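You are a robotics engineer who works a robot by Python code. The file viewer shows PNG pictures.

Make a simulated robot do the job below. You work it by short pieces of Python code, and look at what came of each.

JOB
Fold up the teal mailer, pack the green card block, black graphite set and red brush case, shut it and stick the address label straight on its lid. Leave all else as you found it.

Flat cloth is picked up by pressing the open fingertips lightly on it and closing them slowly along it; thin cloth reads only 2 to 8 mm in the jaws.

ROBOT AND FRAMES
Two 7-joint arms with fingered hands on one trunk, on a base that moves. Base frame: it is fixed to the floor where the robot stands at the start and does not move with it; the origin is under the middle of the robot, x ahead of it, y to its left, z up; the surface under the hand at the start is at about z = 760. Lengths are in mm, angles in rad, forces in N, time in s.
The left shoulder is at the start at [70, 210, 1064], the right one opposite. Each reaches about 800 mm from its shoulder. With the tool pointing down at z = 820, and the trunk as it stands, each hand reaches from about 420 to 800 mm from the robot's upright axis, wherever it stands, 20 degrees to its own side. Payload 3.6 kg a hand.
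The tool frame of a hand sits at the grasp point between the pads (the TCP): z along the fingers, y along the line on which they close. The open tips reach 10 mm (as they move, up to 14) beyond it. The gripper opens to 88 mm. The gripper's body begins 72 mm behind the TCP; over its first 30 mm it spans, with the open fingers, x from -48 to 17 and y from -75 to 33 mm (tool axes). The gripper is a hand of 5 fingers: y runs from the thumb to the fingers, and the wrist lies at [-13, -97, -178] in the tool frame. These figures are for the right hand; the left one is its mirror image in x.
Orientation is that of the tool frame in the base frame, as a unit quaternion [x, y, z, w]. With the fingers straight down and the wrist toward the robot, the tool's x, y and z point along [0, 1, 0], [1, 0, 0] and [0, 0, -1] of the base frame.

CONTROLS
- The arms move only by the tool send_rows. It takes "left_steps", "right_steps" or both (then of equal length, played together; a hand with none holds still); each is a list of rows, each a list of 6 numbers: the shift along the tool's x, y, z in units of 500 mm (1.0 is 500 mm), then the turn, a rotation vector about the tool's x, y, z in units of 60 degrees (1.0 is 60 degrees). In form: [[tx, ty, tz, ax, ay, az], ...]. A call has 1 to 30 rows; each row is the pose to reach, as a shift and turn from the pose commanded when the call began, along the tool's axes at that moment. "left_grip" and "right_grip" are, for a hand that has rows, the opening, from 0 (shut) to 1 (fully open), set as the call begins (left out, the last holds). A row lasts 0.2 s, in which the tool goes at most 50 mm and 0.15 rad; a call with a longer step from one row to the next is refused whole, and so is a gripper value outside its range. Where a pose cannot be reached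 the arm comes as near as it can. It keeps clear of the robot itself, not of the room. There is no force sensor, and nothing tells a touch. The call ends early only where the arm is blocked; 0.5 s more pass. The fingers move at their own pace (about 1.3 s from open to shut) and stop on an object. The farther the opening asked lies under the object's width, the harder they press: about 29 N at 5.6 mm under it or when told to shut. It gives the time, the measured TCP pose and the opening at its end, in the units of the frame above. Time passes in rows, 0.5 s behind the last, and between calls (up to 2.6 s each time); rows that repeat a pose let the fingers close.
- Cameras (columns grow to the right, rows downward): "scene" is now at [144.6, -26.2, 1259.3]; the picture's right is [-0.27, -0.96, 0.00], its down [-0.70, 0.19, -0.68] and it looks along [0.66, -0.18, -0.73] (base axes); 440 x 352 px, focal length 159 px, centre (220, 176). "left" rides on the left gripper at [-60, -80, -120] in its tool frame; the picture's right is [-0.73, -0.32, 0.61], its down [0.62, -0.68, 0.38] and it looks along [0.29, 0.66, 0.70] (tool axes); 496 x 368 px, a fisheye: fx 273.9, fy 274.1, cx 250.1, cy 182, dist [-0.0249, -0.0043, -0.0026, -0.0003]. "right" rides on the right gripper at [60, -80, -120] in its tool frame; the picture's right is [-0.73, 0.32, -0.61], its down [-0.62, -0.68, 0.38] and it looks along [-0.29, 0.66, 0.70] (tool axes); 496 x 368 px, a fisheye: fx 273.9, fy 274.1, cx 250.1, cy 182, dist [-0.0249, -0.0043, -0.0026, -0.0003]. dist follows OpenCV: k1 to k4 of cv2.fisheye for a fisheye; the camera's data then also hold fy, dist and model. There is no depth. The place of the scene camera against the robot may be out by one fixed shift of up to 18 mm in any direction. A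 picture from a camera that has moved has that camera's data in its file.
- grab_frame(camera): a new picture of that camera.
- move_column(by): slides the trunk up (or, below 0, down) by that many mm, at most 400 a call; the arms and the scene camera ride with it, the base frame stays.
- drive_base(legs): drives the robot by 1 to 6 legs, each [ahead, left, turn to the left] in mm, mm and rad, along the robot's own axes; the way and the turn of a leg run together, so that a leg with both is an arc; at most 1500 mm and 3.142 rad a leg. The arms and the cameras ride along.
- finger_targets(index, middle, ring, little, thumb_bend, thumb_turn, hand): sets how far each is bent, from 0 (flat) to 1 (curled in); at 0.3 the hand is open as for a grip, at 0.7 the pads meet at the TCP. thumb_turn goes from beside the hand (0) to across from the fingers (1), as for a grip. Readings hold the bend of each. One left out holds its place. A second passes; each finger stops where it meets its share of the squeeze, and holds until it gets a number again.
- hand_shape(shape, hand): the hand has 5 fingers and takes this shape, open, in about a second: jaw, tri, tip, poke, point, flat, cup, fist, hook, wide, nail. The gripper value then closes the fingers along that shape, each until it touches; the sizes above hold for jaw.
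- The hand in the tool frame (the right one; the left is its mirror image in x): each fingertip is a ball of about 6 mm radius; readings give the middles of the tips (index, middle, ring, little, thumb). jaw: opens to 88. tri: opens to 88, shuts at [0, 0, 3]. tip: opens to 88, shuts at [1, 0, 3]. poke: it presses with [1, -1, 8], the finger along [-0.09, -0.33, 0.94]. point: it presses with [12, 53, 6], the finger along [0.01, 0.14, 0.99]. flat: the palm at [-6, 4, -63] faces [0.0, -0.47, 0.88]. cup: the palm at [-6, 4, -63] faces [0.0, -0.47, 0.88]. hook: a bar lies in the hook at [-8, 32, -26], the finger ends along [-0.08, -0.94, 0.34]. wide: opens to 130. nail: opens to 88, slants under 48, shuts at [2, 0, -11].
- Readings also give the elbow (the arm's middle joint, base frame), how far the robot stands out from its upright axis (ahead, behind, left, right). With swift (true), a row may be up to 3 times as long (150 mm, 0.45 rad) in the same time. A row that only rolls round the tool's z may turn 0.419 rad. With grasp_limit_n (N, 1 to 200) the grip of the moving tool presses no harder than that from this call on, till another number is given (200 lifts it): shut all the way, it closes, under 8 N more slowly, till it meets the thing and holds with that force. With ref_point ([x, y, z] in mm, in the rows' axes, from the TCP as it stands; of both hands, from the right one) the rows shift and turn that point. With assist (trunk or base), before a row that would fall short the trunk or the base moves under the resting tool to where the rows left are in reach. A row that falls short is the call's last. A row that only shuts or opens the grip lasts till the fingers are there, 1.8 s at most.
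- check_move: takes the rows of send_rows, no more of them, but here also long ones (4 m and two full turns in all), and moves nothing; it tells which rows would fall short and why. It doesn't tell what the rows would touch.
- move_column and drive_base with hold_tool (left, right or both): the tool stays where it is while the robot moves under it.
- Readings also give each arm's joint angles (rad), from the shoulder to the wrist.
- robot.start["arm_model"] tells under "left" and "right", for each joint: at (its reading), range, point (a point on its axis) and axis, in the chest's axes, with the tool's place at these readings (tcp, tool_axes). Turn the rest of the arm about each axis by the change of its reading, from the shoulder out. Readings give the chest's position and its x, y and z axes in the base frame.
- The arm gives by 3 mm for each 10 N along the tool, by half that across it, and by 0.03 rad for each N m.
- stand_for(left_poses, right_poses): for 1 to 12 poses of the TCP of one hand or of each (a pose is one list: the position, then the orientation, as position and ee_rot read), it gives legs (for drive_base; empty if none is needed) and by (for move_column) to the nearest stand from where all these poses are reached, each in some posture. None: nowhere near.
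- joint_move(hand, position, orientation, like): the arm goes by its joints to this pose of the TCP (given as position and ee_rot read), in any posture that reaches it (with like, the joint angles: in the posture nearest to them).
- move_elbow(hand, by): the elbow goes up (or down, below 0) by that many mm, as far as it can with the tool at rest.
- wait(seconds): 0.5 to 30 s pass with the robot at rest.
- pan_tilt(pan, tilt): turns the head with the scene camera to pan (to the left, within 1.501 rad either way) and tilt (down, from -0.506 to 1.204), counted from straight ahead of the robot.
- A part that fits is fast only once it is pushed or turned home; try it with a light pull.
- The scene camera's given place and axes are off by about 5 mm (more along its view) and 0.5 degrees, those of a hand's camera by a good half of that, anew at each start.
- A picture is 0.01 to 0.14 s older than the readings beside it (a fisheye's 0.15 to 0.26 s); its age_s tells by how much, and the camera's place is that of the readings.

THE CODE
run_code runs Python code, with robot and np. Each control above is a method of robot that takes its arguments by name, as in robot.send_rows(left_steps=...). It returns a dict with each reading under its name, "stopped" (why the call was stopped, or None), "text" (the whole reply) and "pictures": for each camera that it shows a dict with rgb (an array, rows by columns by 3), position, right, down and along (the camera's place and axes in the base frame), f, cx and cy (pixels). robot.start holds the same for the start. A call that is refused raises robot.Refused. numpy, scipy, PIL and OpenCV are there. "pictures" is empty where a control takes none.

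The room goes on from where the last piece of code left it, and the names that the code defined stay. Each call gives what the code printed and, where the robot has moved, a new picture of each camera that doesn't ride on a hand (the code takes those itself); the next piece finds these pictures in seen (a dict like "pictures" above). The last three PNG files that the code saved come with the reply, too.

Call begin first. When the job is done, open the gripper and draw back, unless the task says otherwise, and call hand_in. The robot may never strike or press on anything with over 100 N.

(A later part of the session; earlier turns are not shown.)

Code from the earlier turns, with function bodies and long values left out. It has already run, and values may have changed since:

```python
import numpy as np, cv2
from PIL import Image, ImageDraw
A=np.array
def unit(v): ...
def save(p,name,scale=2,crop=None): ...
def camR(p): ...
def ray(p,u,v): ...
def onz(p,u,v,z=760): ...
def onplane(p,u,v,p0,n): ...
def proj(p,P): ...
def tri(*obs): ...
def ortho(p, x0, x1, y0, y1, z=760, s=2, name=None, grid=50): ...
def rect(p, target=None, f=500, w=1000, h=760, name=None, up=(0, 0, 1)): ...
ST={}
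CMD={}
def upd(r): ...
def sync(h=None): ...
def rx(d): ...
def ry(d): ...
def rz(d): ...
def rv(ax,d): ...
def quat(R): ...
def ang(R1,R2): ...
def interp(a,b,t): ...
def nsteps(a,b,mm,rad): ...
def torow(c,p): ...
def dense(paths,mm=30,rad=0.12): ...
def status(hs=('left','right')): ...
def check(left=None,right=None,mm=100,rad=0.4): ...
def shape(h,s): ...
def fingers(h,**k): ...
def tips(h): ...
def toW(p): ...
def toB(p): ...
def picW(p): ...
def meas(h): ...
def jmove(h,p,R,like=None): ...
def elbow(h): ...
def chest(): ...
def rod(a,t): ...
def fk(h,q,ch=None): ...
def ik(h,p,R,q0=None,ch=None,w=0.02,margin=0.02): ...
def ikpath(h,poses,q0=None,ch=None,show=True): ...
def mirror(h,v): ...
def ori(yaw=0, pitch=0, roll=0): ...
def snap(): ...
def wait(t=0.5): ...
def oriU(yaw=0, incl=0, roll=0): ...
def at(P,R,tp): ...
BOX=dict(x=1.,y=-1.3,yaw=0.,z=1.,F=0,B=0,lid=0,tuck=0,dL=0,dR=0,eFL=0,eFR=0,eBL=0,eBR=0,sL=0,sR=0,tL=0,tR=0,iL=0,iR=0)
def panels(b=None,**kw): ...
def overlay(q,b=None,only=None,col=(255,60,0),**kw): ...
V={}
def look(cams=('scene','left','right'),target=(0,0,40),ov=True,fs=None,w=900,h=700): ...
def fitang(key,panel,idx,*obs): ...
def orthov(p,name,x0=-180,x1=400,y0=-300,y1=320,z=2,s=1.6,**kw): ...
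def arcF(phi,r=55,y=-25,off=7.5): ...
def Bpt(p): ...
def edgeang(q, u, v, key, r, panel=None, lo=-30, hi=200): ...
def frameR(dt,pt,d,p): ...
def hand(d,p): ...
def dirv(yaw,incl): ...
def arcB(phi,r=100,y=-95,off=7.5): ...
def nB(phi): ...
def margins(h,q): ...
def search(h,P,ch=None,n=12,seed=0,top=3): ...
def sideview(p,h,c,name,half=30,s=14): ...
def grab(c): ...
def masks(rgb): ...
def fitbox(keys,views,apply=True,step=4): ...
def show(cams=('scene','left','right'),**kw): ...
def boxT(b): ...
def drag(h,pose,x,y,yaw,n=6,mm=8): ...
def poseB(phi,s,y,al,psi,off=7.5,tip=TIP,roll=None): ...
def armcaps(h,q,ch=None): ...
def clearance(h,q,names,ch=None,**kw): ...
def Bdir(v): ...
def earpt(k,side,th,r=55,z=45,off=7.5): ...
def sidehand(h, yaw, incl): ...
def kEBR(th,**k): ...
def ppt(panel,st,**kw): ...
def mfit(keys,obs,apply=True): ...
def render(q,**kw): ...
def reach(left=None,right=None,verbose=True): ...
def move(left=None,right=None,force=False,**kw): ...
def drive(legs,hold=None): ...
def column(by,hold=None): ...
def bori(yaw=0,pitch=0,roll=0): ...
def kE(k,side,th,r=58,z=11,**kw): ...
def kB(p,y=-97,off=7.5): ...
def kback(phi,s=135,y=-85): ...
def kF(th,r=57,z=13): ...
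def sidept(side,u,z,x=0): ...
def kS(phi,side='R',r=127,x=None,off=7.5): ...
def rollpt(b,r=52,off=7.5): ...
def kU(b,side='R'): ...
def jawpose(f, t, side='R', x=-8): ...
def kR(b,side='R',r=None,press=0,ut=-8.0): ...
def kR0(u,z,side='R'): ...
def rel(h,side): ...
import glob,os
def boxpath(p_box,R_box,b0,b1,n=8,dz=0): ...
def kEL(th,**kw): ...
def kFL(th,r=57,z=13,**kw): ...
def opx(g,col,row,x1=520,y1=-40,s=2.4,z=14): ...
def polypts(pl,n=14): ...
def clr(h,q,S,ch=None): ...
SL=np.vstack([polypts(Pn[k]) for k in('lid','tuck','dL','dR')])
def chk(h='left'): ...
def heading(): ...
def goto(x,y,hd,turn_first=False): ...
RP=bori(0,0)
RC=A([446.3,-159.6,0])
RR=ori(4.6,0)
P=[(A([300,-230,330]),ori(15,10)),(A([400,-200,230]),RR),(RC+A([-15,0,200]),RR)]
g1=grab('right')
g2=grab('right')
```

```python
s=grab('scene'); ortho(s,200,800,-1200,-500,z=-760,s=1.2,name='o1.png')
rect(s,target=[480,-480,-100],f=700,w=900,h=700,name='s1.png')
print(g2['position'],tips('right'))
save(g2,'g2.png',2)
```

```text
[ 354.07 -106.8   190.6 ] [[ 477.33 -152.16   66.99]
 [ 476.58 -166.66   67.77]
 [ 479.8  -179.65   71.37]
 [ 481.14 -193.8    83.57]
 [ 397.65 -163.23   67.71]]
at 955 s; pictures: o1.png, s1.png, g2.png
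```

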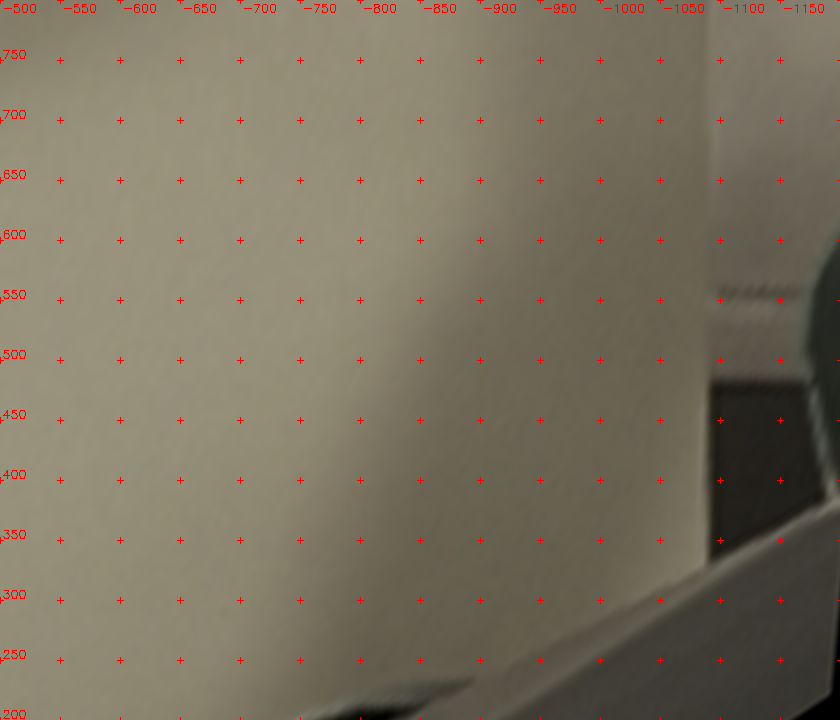

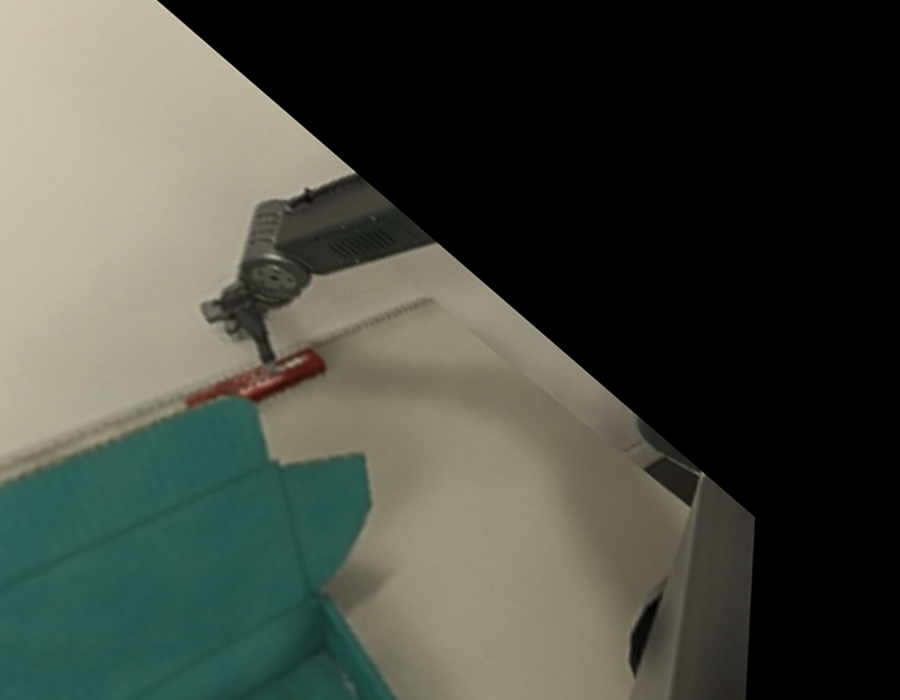

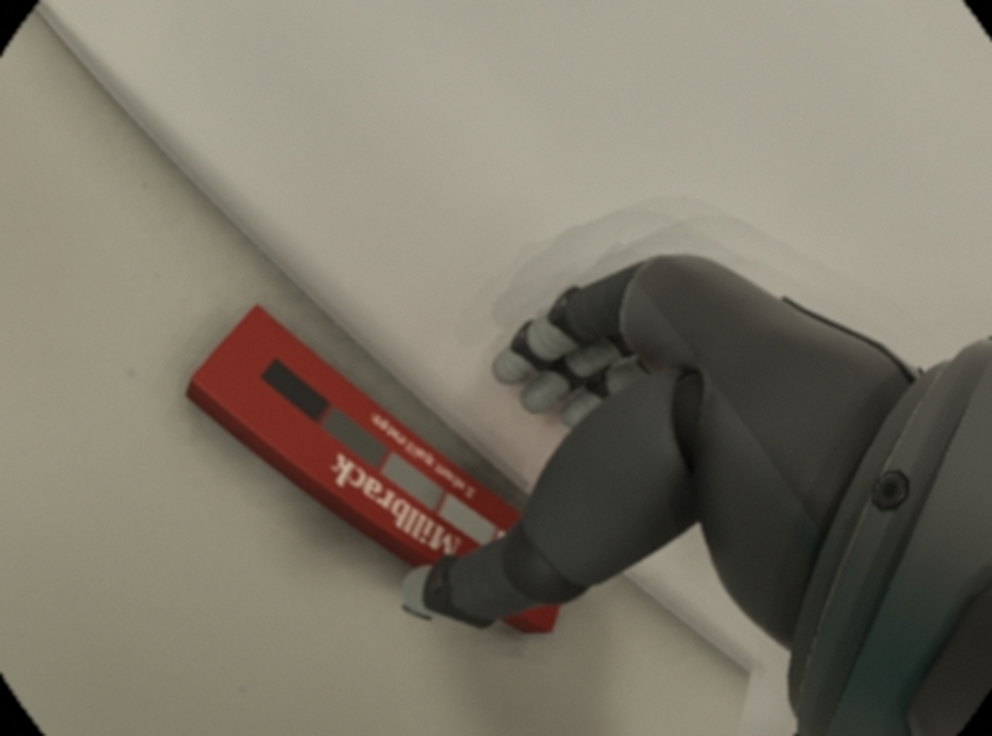

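```python
RR=ori(4.3,4.5); RC=A([444.8,-159.5,0])
move(right=(A([432,-160,60]),RR),rg=0.57,mm=10); wait(0.5)
move(right=(RC+A([0,0,36]),RR),mm=8); wait(0.5); print(tips('right'))
g2=grab('right'); rect(g2,target=RC+A([10,0,20]),f=700,w=900,h=700,name='g2.png'); ortho(g2,380,560,-280,-40,z=17.5,s=3.5,name='o2.png')
```

```text
right p [ 433.18 -162.48   58.8 ] err [ 1.18 -2.48 -1.2 ] rot err 0.007 w 51.8 q [1.515, 1.107, -2.079, 1.201, 1.011, -0.525, 1.115]
right p [ 444.46 -160.36   36.5 ] err [-0.34 -0.86  0.5 ] rot err 0.009 w 51.0 q [1.485, 1.014, -2.162, 1.059, 1.103, -0.424, 1.105]
[[ 475.18 -153.26   34.73]
 [ 475.83 -167.26   35.28]
 [ 478.   -181.24   39.55]
 [ 479.61 -193.36   50.32]
 [ 413.08 -163.15   30.8 ]]
at 959 s; pictures: scene, g2.png, o2.png
```

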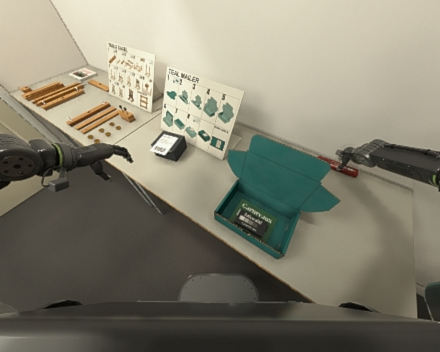

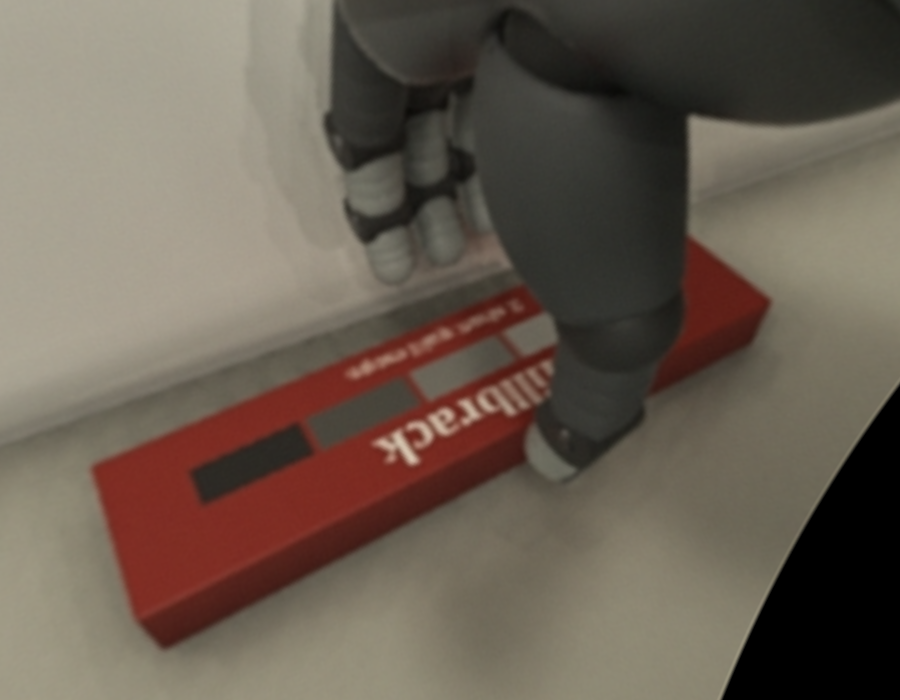

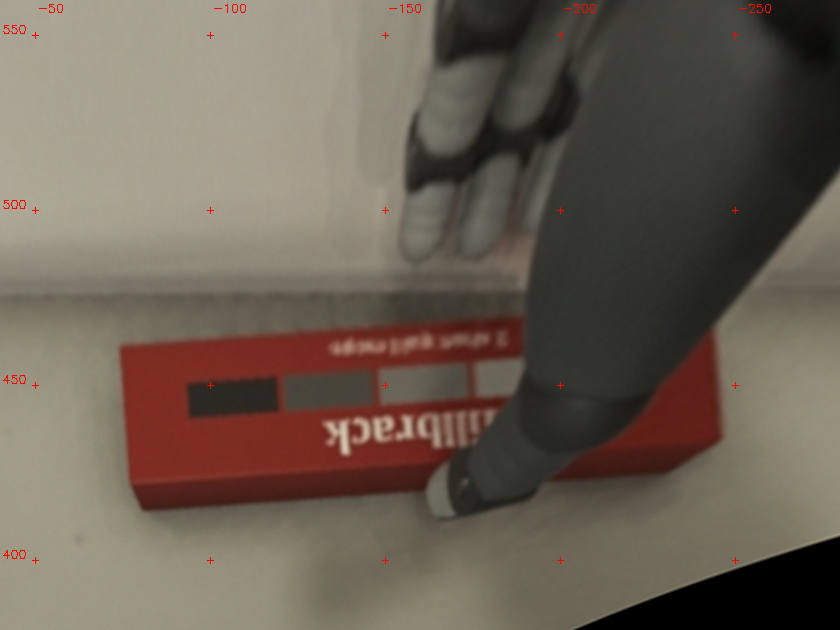

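```python
RC=A([446.3,-160,0])
move(right=(RC+A([0,0,12.5]),RR),mm=5); print(tips('right'))
move(right=CMD['right'],rg=0.2,grasp_limit_n=20); wait(0.6)
print(ST['right_grip_width'],ST['right_fingertips'])
move(right=[(RC+A([-3,0,25]),RR),(RC+A([-25,0,55]),RR)],mm=8); wait(0.5)
g2=grab('right'); rect(g2,target=RC+A([-15,0,55]),f=600,w=900,h=700,name='g2.png'); print(ST['right_grip_width'],ST['right_fingertips'])
```

```text
right p [ 444.86 -160.41   15.1 ] err [-1.44 -0.41  2.6 ] rot err 0.019 w 50.5 q [1.403, 0.97, -2.145, 0.983, 1.052, -0.367, 1.168]
[[ 475.43 -153.09   14.  ]
 [ 476.07 -167.08   14.55]
 [ 478.16 -181.07   18.85]
 [ 479.57 -193.21   29.63]
 [ 413.41 -162.97    8.92]]
right p [ 445.76 -161.23   11.9 ] err [-0.54 -1.23 -0.6 ] rot err 0.006 w 29.7 q [1.408, 0.969, -2.15, 0.977, 1.11, -0.372, 1.114]
29.8 [[4.2, 21.8, 3.2], [-10.3, 22.0, 2.6], [-22.8, 20.5, 1.0], [-35.9, 17.5, -10.2], [1.0, -23.7, 2.5]]
right p [ 422.75 -161.99   55.3 ] err [ 1.45 -1.99  0.3 ] rot err 0.003 w 28.7 q [1.534, 1.126, -2.114, 1.257, 0.941, -0.531, 1.201]
28.7 [[4.2, 21.8, 3.2], [-8.7, 21.7, 3.3], [-23.9, 21.9, -0.1], [-35.9, 17.5, -10.2], [-1.6, -25.1, 3.0]]
at 965 s; pictures: scene, g2.png
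```

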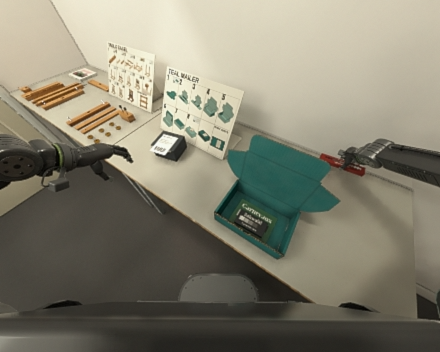

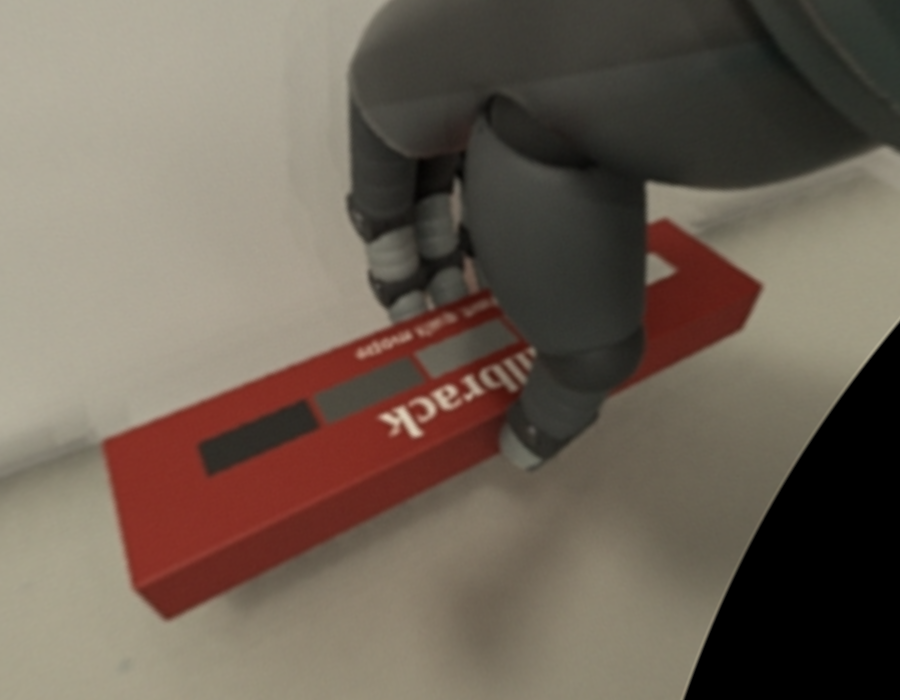

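```python
move(right=[(A([400,-170,150]),RR)],mm=20,quiet=True)
column(120)
move(right=[(A([300,-150,345]),ori(22,6)),(A([230,-60,355]),ori(33,6))],mm=20,rad=0.08); chk('right')
goto(-525,45,0)
status(['right']); print(elbow('right'))
p=meas('right')[0]
move(right=(A([-20,-240,270]),ori(0,4.5)),mm=20,quiet=True)
column(-115)
RP=bori(0,4.5)
P=[(Bpt([5,-150,130]),RP),(Bpt([15,-30,120]),RP),(Bpt([25,0,110]),RP)]
move(right=P,mm=20); wait(0.5)
look(target=Bpt([10,0,50]),fs=dict(left=620,right=420))
```

```text
column None chest [-349.02  -40.98  512.2 ]
right p [231.17 -58.57 355.2 ] err [1.17 1.43 0.2 ] rot err 0.005 w 28.6 q [1.881, 1.499, -1.859, 2.215, 1.047, -1.037, 0.874]
elbow [  28. -404.  523.] lid (152, 3) board (437, 2)
drive None chest [-526.69   45.75  513.  ] heading -0.9
right p [ -57.28 -295.41  356.4 ] err [0. 0. 0.] rot err 0.000 w 28.7 q [1.881, 1.499, -1.859, 2.213, 1.049, -1.035, 0.873]
[-419.06 -470.99  521.5 ]
column None chest [-525.71   46.22  399.5 ]
right p [ 39.74  42.91 112.5 ] err [-0.56  1.91 -0.5 ] rot err 0.006 w 28.6 q [1.497, 0.314, -1.841, 1.656, 0.702, -1.213, 1.604]
at 983 s; pictures: scene, scene.png, left.png, right.png
```

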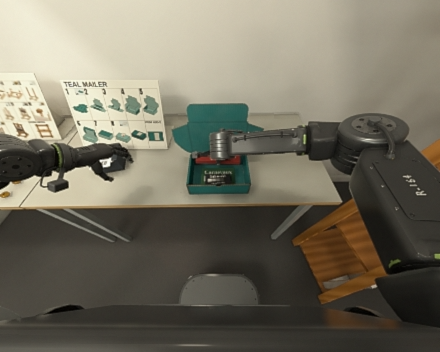

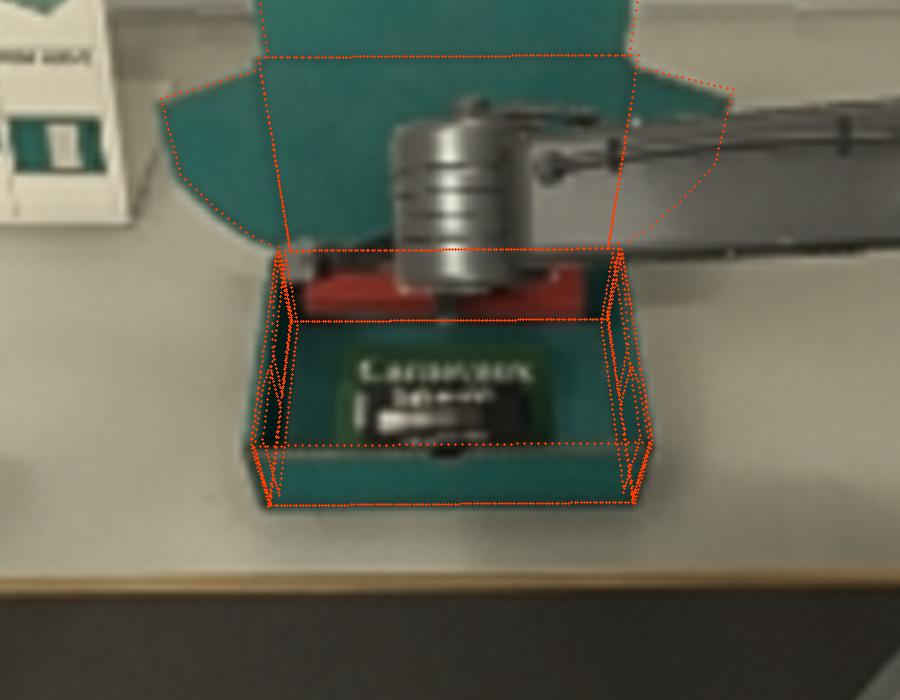

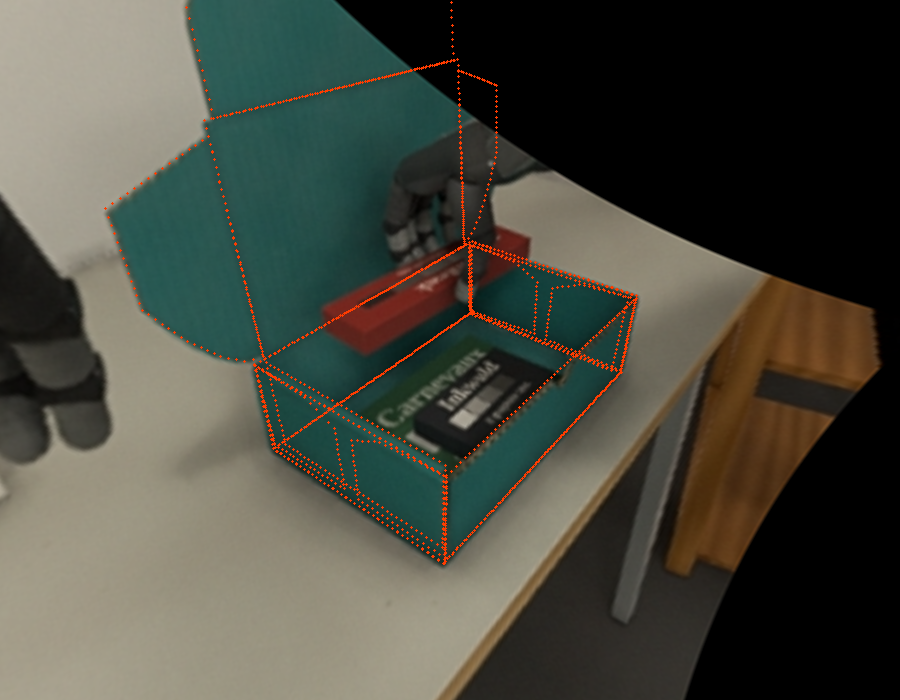

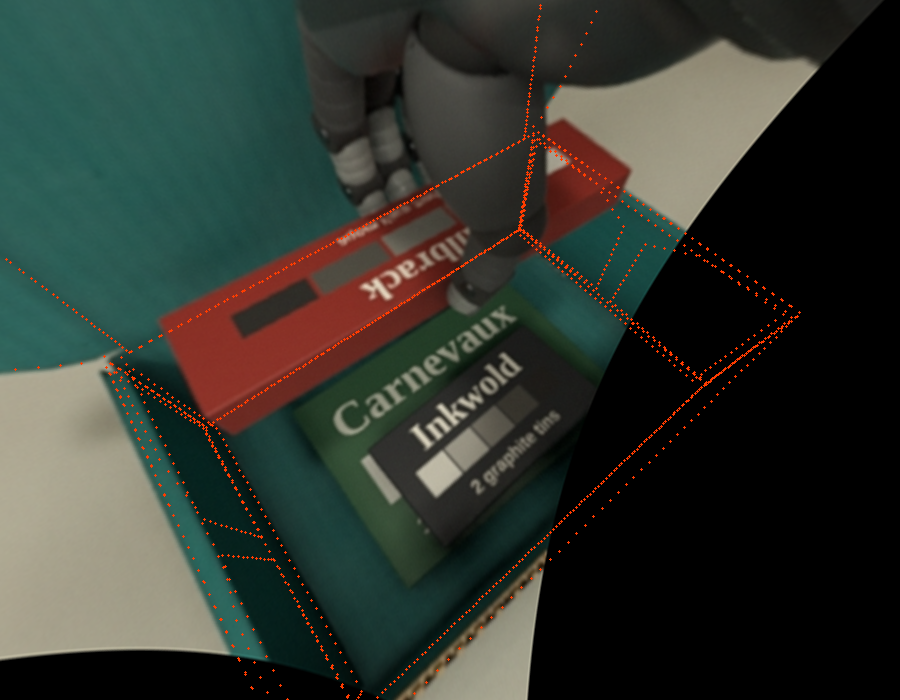

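```python
RP=bori(0,7)
move(right=[(Bpt([33,0,85]),RP),(Bpt([36,0,50]),RP)],mm=12)
move(right=(Bpt([36.5,0,22.5]),RP),mm=5); wait(0.5)
look(cams=('left','right'),target=Bpt([30,0,40]),fs=dict(left=900,right=420),ov=False); os.rename('left.png','l0.png'); os.rename('right.png','r0.png')
move(right=CMD['right'],rg=0.5); wait(0.6)
move(right=[(Bpt([35,0,45]),RP)],mm=6,quiet=True)
move(right=[(Bpt([25,0,75]),RP),(Bpt([10,0,120]),RP)],mm=15); wait(0.5)
look(cams=('right',),target=Bpt([0,0,20]),fs=dict(left=420,right=420),ov=False)
```

```text
right p [51.12 41.99 50.4 ] err [-0.18  0.99 -2.6 ] rot err 0.007 w 28.6 q [1.377, 0.267, -1.899, 1.522, 0.545, -1.121, 1.663]
right p [51.51 39.62 28.  ] err [-0.29 -1.38  2.5 ] rot err 0.006 w 28.5 q [1.339, 0.246, -1.925, 1.468, 0.506, -1.08, 1.689]
right p [49.6  39.67 28.1 ] err [-2.2  -1.33  2.6 ] rot err 0.004 w 43.4 q [1.339, 0.246, -1.925, 1.468, 0.508, -1.082, 1.691]
right p [ 26.31  40.57 122.6 ] err [ 1.01 -0.43 -0.4 ] rot err 0.006 w 44.8 q [1.508, 0.337, -1.838, 1.749, 0.651, -1.274, 1.656]
at 994 s; pictures: scene, l0.png, r0.png, right.png
```

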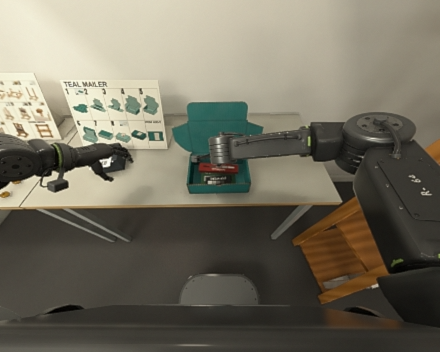

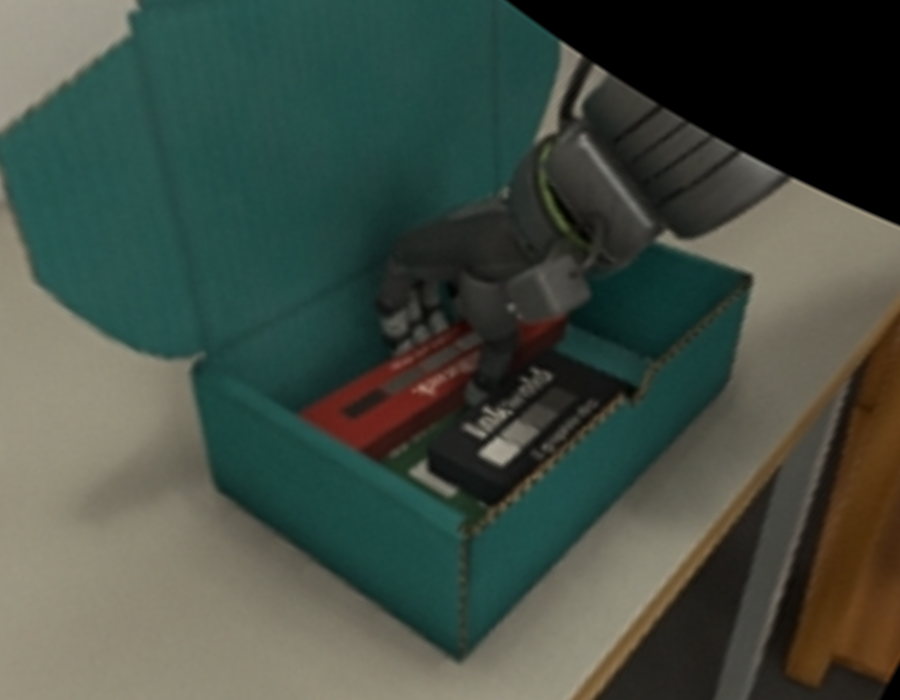

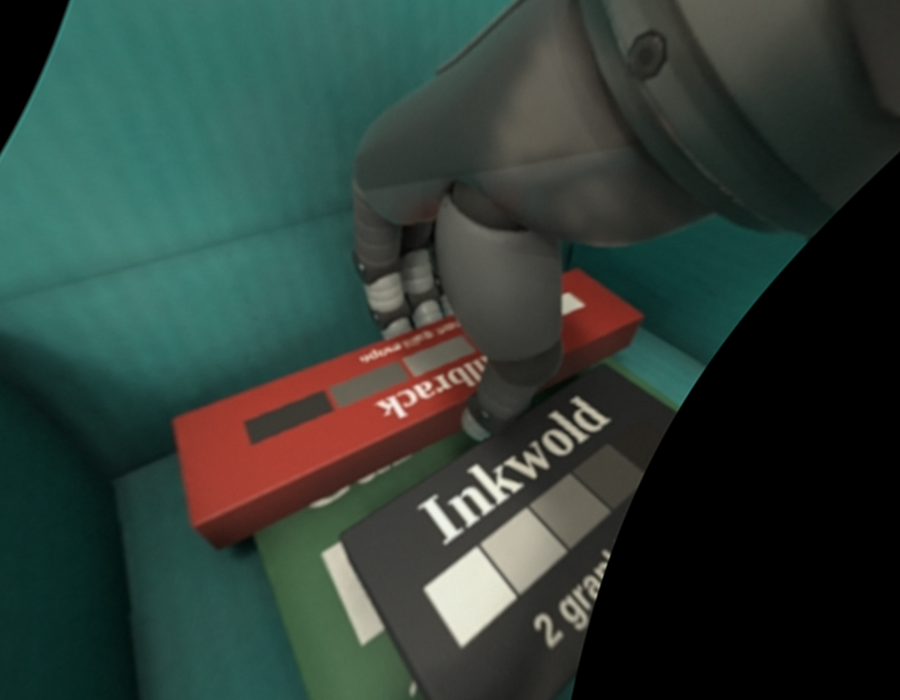

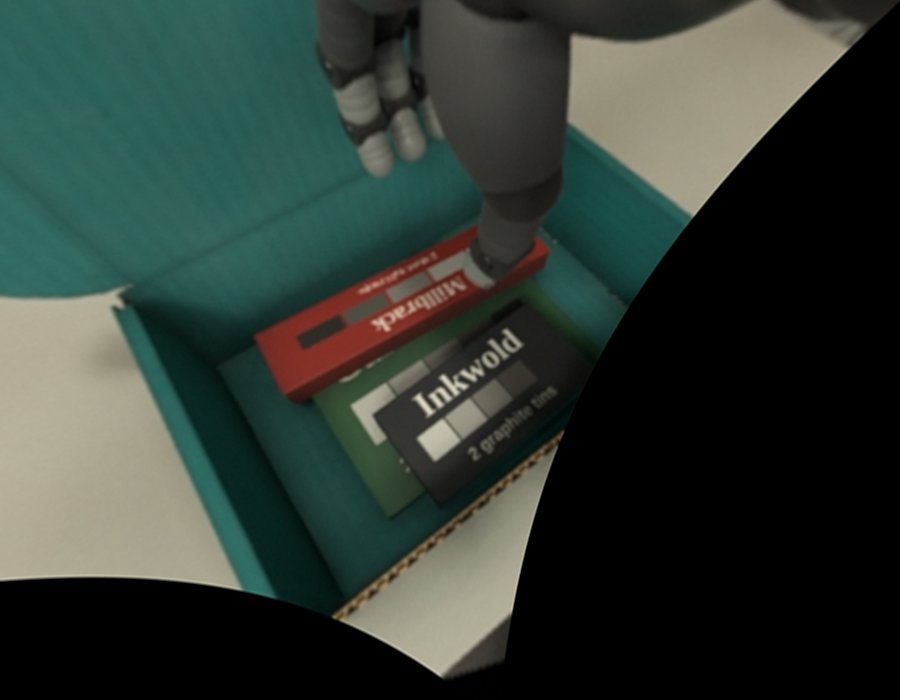

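```python
g=V['right_raw']; im=ortho(g,-90,120,-100,180,z=32,s=3.4,grid=20)
for (x,y),(x2,y2) in [((-76.5,-111),(-76.5,111)),((76.5,-111),(76.5,111)),((-76.5,111),(76.5,111)),((-76.5,-111),(76.5,-111))]:
    a,b=Bpt([x,y,0]),Bpt([x2,y2,0]); cv2.line(im,(int((180-a[1])*3.4),int((120-a[0])*3.4)),(int((180-b[1])*3.4),int((120-b[0])*3.4)),(255,255,0),1)
Image.fromarray(im).save('o1.png')
move(right=[(A([-20,-120,200]),ori(20,5)),(A([-40,-220,210]),ori(55,10))],left=(A([-50,290,210]),ori(-55,10)),quiet=True); wait(0.5)
look(target=Bpt([0,0,100]),fs=dict(left=480,right=480))
fitbox(['x','y','yaw','lid','dL','dR','tuck'],[V['left'],V['scene'],V['right']]); show(('left','right'))
os.utime('o1.png')
```

```text
{'x': 19.0, 'y': 42.8, 'yaw': 0.9, 'lid': -3.5, 'dL': -1.2, 'dR': -1.9, 'tuck': -5.5} 14039
at 998 s; pictures: scene, left.png, o1.png, right.png
```

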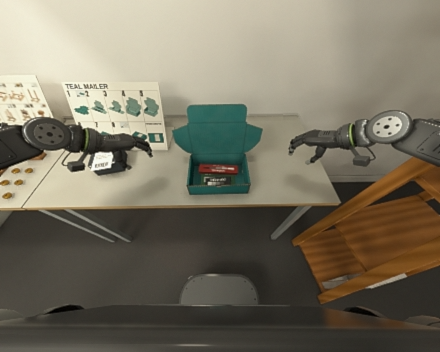

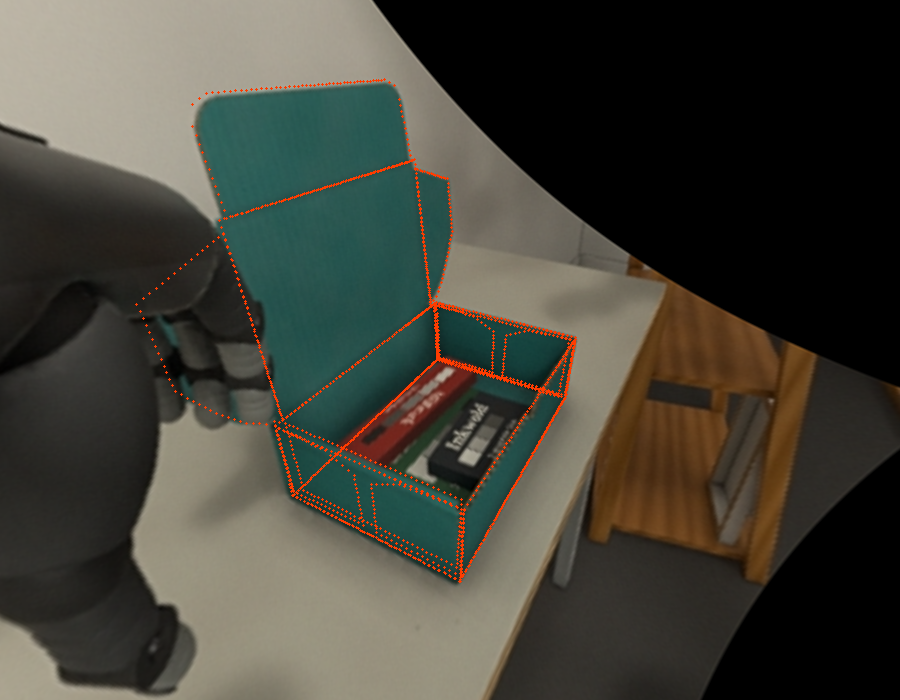

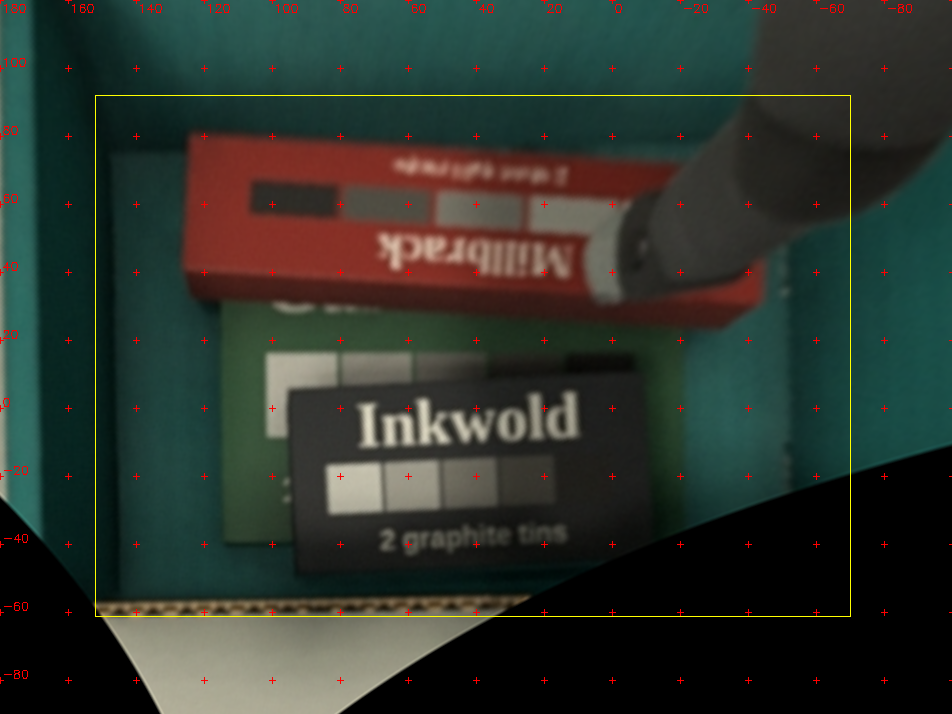

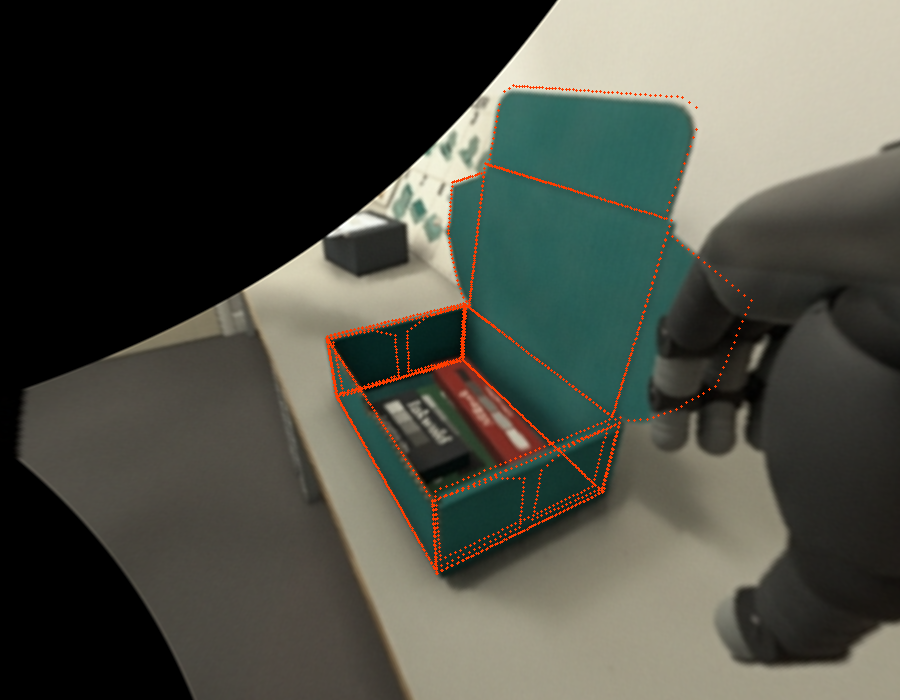

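```python
shape('left','wide')
SC=A([-19,42,0.]); RS=ori(-87.3,0)
move(left=[(A([-30,170,150]),ori(-80,3)),(SC+A([0,0,115]),RS)],lg=0.93,quiet=True)
move(left=(SC+A([0,0,50]),RS),mm=18); wait(0.5)
l1=grab('left'); ortho(l1,-90,120,-100,180,z=32,s=3.4,grid=20,name='o1.png'); print(tips('left'))
```

```text
left wide [0.13, 0.16, 0.14, 0.06, 0.0, 1.0] [[-4.4, 69.8, -12.1], [9.0, 69.2, -10.1], [23.3, 68.0, -12.2], [37.2, 60.8, -27.1], [0.8, -69.7, -11.8]]
left p [-17.81  40.32  48.7 ] err [ 1.19 -1.68 -1.3 ] rot err 0.005 w 120.7 q [1.459, 0.426, -1.974, 1.44, 2.021, -0.576, -0.808]
[[-18.9  -26.19  56.67]
 [ -4.56 -26.65  55.4 ]
 [  8.76 -26.88  58.03]
 [ 22.64 -18.99  75.57]
 [-21.29 106.26  57.72]]
at 1004 s; pictures: scene, o1.png
```

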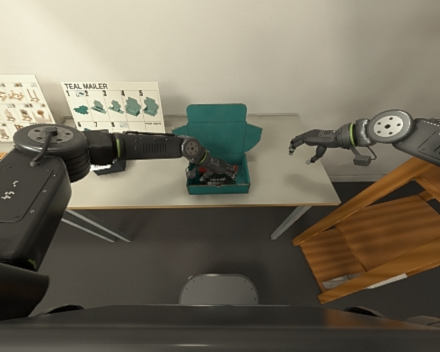

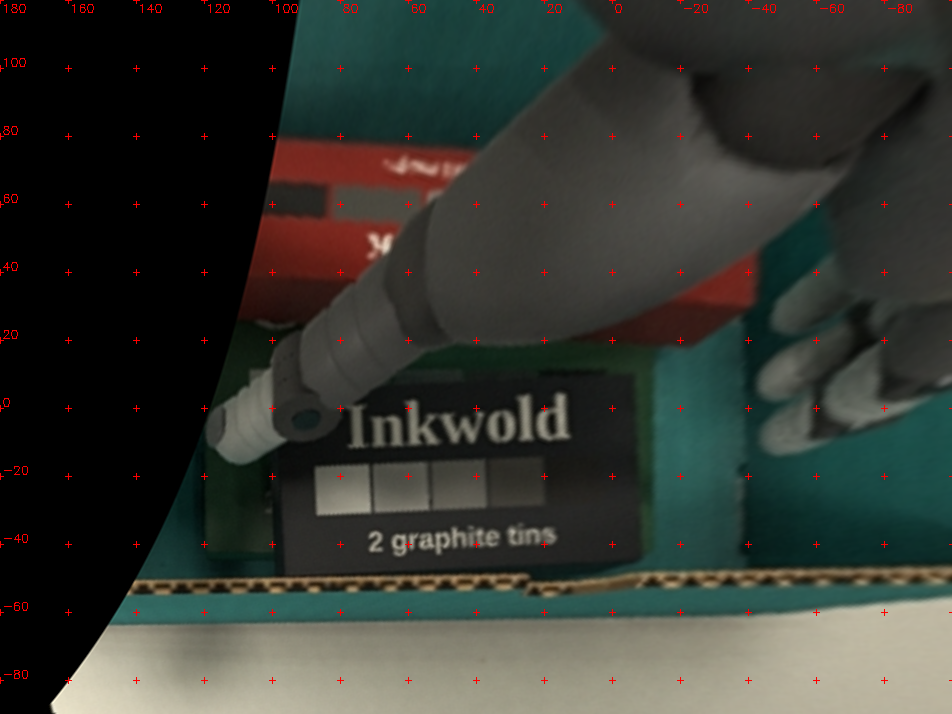

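```python
SC=A([-21,45,0.])
move(left=(SC+A([0,0,23]),RS),mm=8)
move(left=CMD['left'],lg=0.6,grasp_limit_n=15); wait(0.6); print(ST['left_grip_width'])
move(left=[(SC+A([0,0,27]),RS),(SC+A([14,-1,27]),ori(-89,0)),(SC+A([14,-1,22.5]),ori(-89,0))],mm=4)
move(left=CMD['left'],lg=0.93); wait(0.6)
move(left=[(SC+A([14,-1,120]),ori(-89,0))],mm=20); wait(0.5)
l1=grab('left'); ortho(l1,-90,120,-100,180,z=32,s=3.4,grid=20,name='o1.png')
move(left=[(A([-40,200,170]),ori(-70,5)),(A([-50,290,210]),ori(-55,10))],quiet=True); shape('left','jaw'); wait(0.5)
look(cams=('left','right','scene'),target=Bpt([0,0,100]),fs=dict(left=480,right=480)); os.remove('scene.png')
```

```text
left p [-20.54  44.82  22.2 ] err [ 0.46 -0.18 -0.8 ] rot err 0.005 w 120.7 q [1.391, 0.417, -1.963, 1.396, 2.005, -0.559, -0.848]
left p [-20.09  43.65  23.1 ] err [ 0.91 -1.35  0.1 ] rot err 0.007 w 102.6 q [1.395, 0.417, -1.965, 1.398, 2.004, -0.56, -0.843]
102.1
left p [-6.42 42.53 24.4 ] err [ 0.58 -1.47  1.9 ] rot err 0.010 w 100.8 q [1.361, 0.387, -1.904, 1.3, 2.042, -0.641, -0.941]
left p [-6.38 42.82 20.6 ] err [ 0.62 -1.18 -1.9 ] rot err 0.007 w 121.4 q [1.353, 0.387, -1.901, 1.297, 2.046, -0.639, -0.949]
left p [ -7.92  41.82 120.5 ] err [-0.92 -2.18  0.5 ] rot err 0.007 w 121.0 q [1.564, 0.459, -1.899, 1.482, 2.059, -0.716, -0.787]
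left jaw [0.31, 0.29, 0.28, 0.27, 0.34, 0.99] [[-5.1, 50.0, 1.7], [8.1, 52.1, 3.7], [23.2, 53.2, -1.2], [37.0, 51.1, -18.0], [-2.5, -50.5, 1.4]]
at 1018 s; pictures: scene, o1.png, left.png, right.png
```

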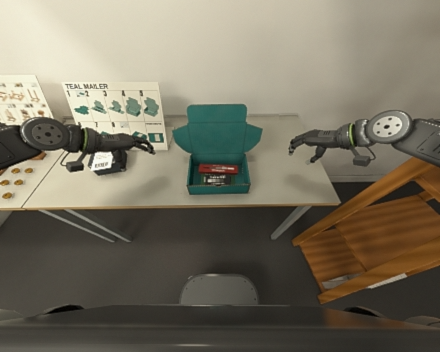

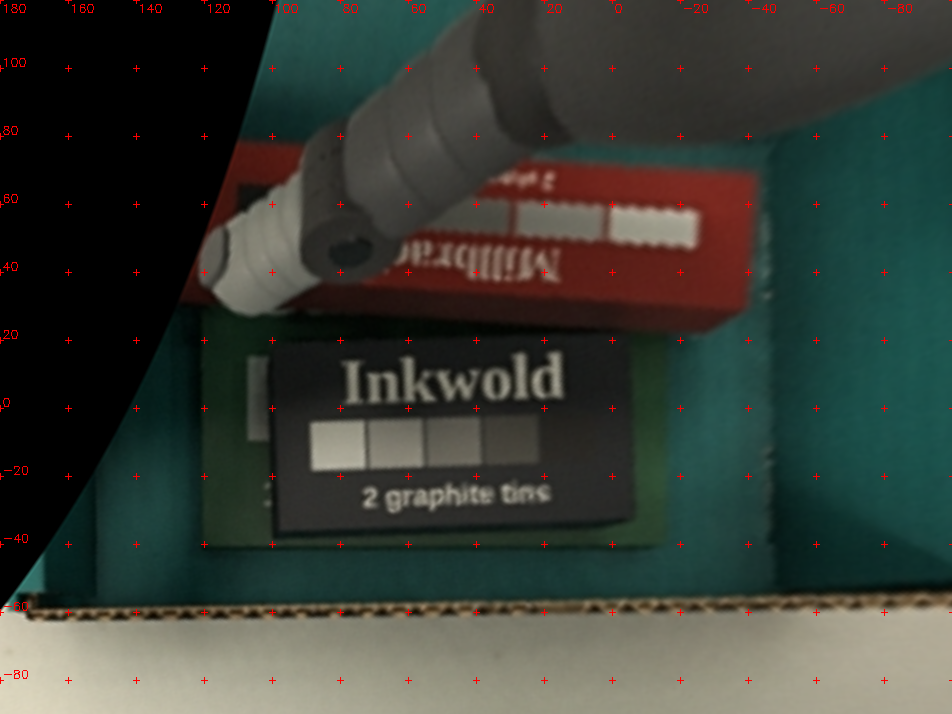

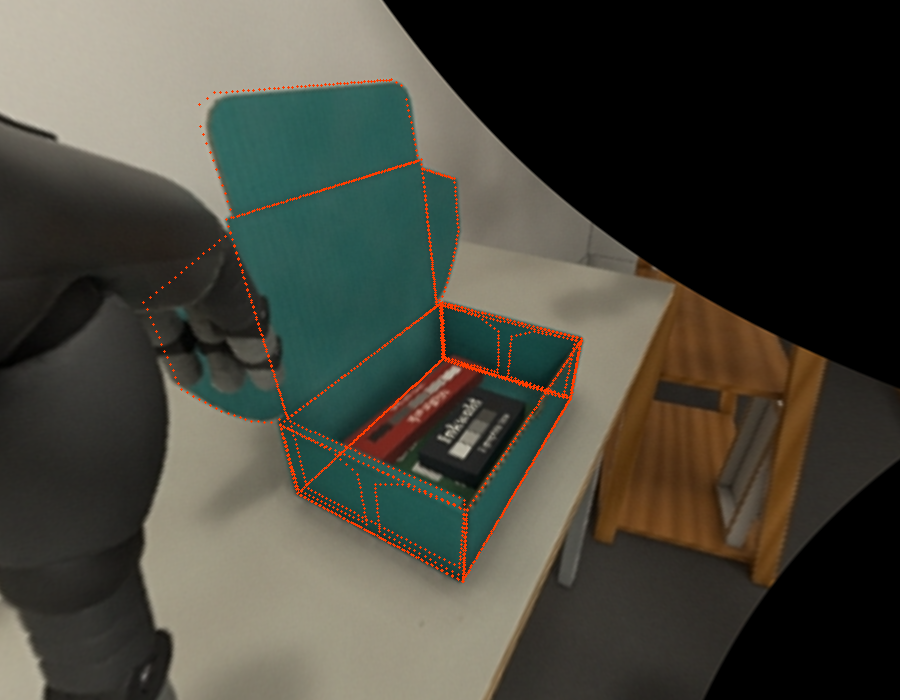

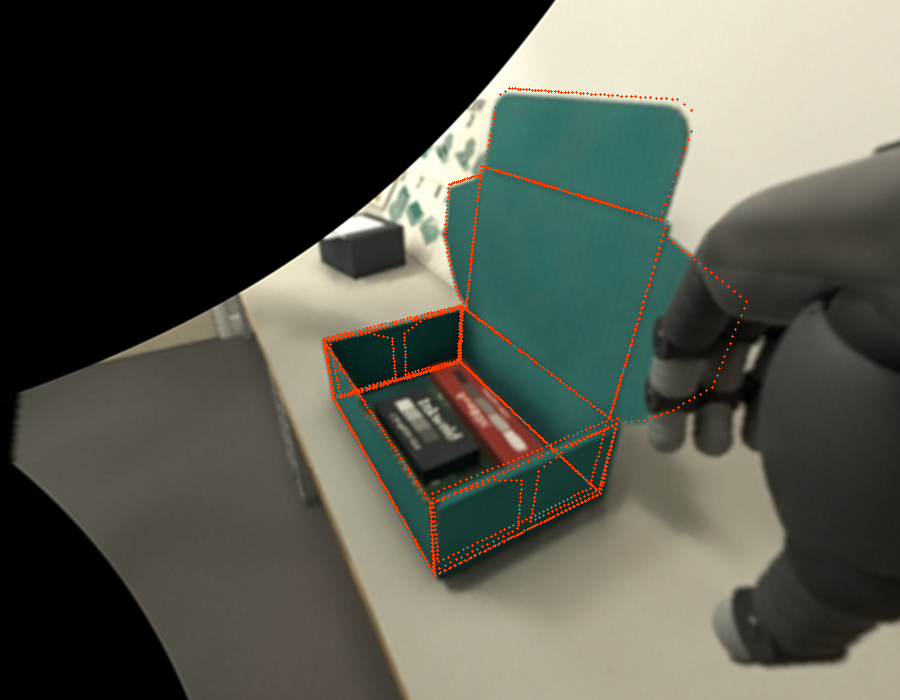

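```python
BOX.update(tuck=-1,x=18,y=43.5,yaw=0.7)
HX,HZ=80.5,73.0
def dl(a): a=np.radians(a); return A([-np.cos(a),0,np.sin(a)])
def nl(a): a=np.radians(a); return A([-np.sin(a),0,-np.cos(a)])
def lidpt(al,v,y=0,n=0): return Bpt(A([HX,y,HZ])+v*dl(al)+n*nl(al))
def tuckpt(al,th,r,y=0,n=0): return Bpt(A([HX,y,HZ])+152*dl(al)+r*dl(al-th)+n*nl(al-th))
def setlid(al,th=None,d=None):
    BOX['lid']=180-BOX['B']-al
    if th is not None: BOX['tuck']=th
    if d is not None: BOX['dL']=BOX['dR']=d
def kT(th,al=None,r=49,y=35,lead=10):
    if al is None: al=np.interp(th,[0,15,100],[95.5,91,118])
    R=bori(0,90-al+th+lead*min(1,th/10)); return (tuckpt(al,th,r,y)-2.5*R[:,2],R)
ch=(chest()[0]+A([0,0,70]),chest()[1])
P=[(kT(0)[0]+A([0,0,50]),kT(0)[1])]+[kT(t) for t in (0,15,45,75,100)]
out=ikpath('left',P,ch=ch)
```

```text
[118.  80. 329.] e 0.0 a 0.00 q [ 1.9   0.24 -1.99  1.23  1.5  -1.07  1.08] elb [-164.  299.  560.] wr [ 38.  91. 515.]
[118.  80. 279.] e 0.0 a 0.00 q [ 1.78  0.25 -1.96  1.24  1.37 -1.04  1.13] elb [-156.  302.  525.] wr [ 38.  91. 465.]
[ 88.  79. 278.] e 0.0 a 0.00 q [ 1.77  0.39 -2.05  1.77  0.51 -1.18  1.86] elb [-164.  342.  518.] wr [-73.  90. 401.]
[ 96.  79. 268.] e 0.0 a 0.00 q [ 1.71  0.3  -2.23  1.78  0.07 -1.39  2.18] elb [-156.  321.  497.] wr [-98.  90. 327.]
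[108.  80. 248.] e 0.0 a 0.00 q [ 0.85  0.4  -1.38  1.57 -0.93 -1.21  1.77] elb [-230.  344.  284.] wr [-94.  90. 235.]
[120.  80. 226.] e 0.0 a 0.00 q [ 0.67  0.23 -1.19  1.19 -1.56 -1.15  2.13] elb [-257.  297.  242.] wr [-69.  90. 154.]
at 1018 s; pictures: none, as the robot has not moved
```

```python
def kT(th,al=None,r=48,y=35,lead=10,tilt=-18):
    if al is None: al=np.interp(th,[0,15,100],[95.5,91,118])
    R=bori(0,90-al+th+lead*min(1,th/10))@ry(tilt); return (tuckpt(al,th,r,y)-2.5*R[:,2],R)
P=[(kT(0)[0]+A([0,0,50]),kT(0)[1])]+[kT(t) for t in (0,15,30,45,60,75,100)]
out=ikpath('left',P,ch=ch)
column(70)
move(left=[(A([20,200,340]),ori(-25,5)),P[0]],lg=0.6,quiet=True); status(['left'])
print(reach(left=P[1:]))
look(target=tuckpt(95,0,30,30),fs=dict(left=480,right=600))
```

```text
[117.  80. 327.] e 0.0 a 0.00 q [ 1.79  0.43 -1.83  1.34  1.47 -0.91  1.15] elb [-169.  353.  528.] wr [ 36. 146. 501.]
[117.  80. 277.] e 0.0 a 0.00 q [ 1.64  0.44 -1.76  1.34  1.32 -0.89  1.18] elb [-165.  356.  489.] wr [ 36. 146. 451.]
[ 88.  80. 277.] e 0.0 a 0.00 q [ 1.38  0.63 -1.61  1.83  0.31 -0.98  1.69] elb [-193.  408.  423.] wr [-68. 145. 388.]
[ 92.  80. 273.] e 0.0 a 0.00 q [ 1.23  0.63 -1.52  1.84 -0.01 -0.99  1.73] elb [-204.  409.  385.] wr [-82. 145. 355.]
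[ 97.  80. 267.] e 0.0 a 0.00 q [ 1.05  0.61 -1.42  1.81 -0.34 -0.95  1.77] elb [-220.  405.  344.] wr [-89. 145. 317.]
[102.  80. 258.] e 0.0 a 0.00 q [ 0.89  0.58 -1.33  1.73 -0.69 -0.89  1.87] elb [-238.  395.  307.] wr [-89. 145. 274.]
[109.  80. 247.] e 0.0 a 0.00 q [ 0.77  0.51 -1.26  1.6  -1.09 -0.84  2.06] elb [-252.  379.  279.] wr [-83. 145. 230.]
[121.  81. 225.] e 0.0 a 0.00 q [ 0.74  0.37 -1.29  1.22 -1.67 -1.    2.51] elb [-250.  337.  260.] wr [-56. 145. 152.]
column None chest [-526.02   45.46  474.4 ]
left p [113.94  77.17 327.6 ] err [-3.51 -3.32  0.15] rot err 0.002 w 52.7 q [1.843, 0.429, -1.913, 1.382, 1.501, -0.864, 1.192]
True
at 1022 s; pictures: scene, scene.png, left.png, right.png
```

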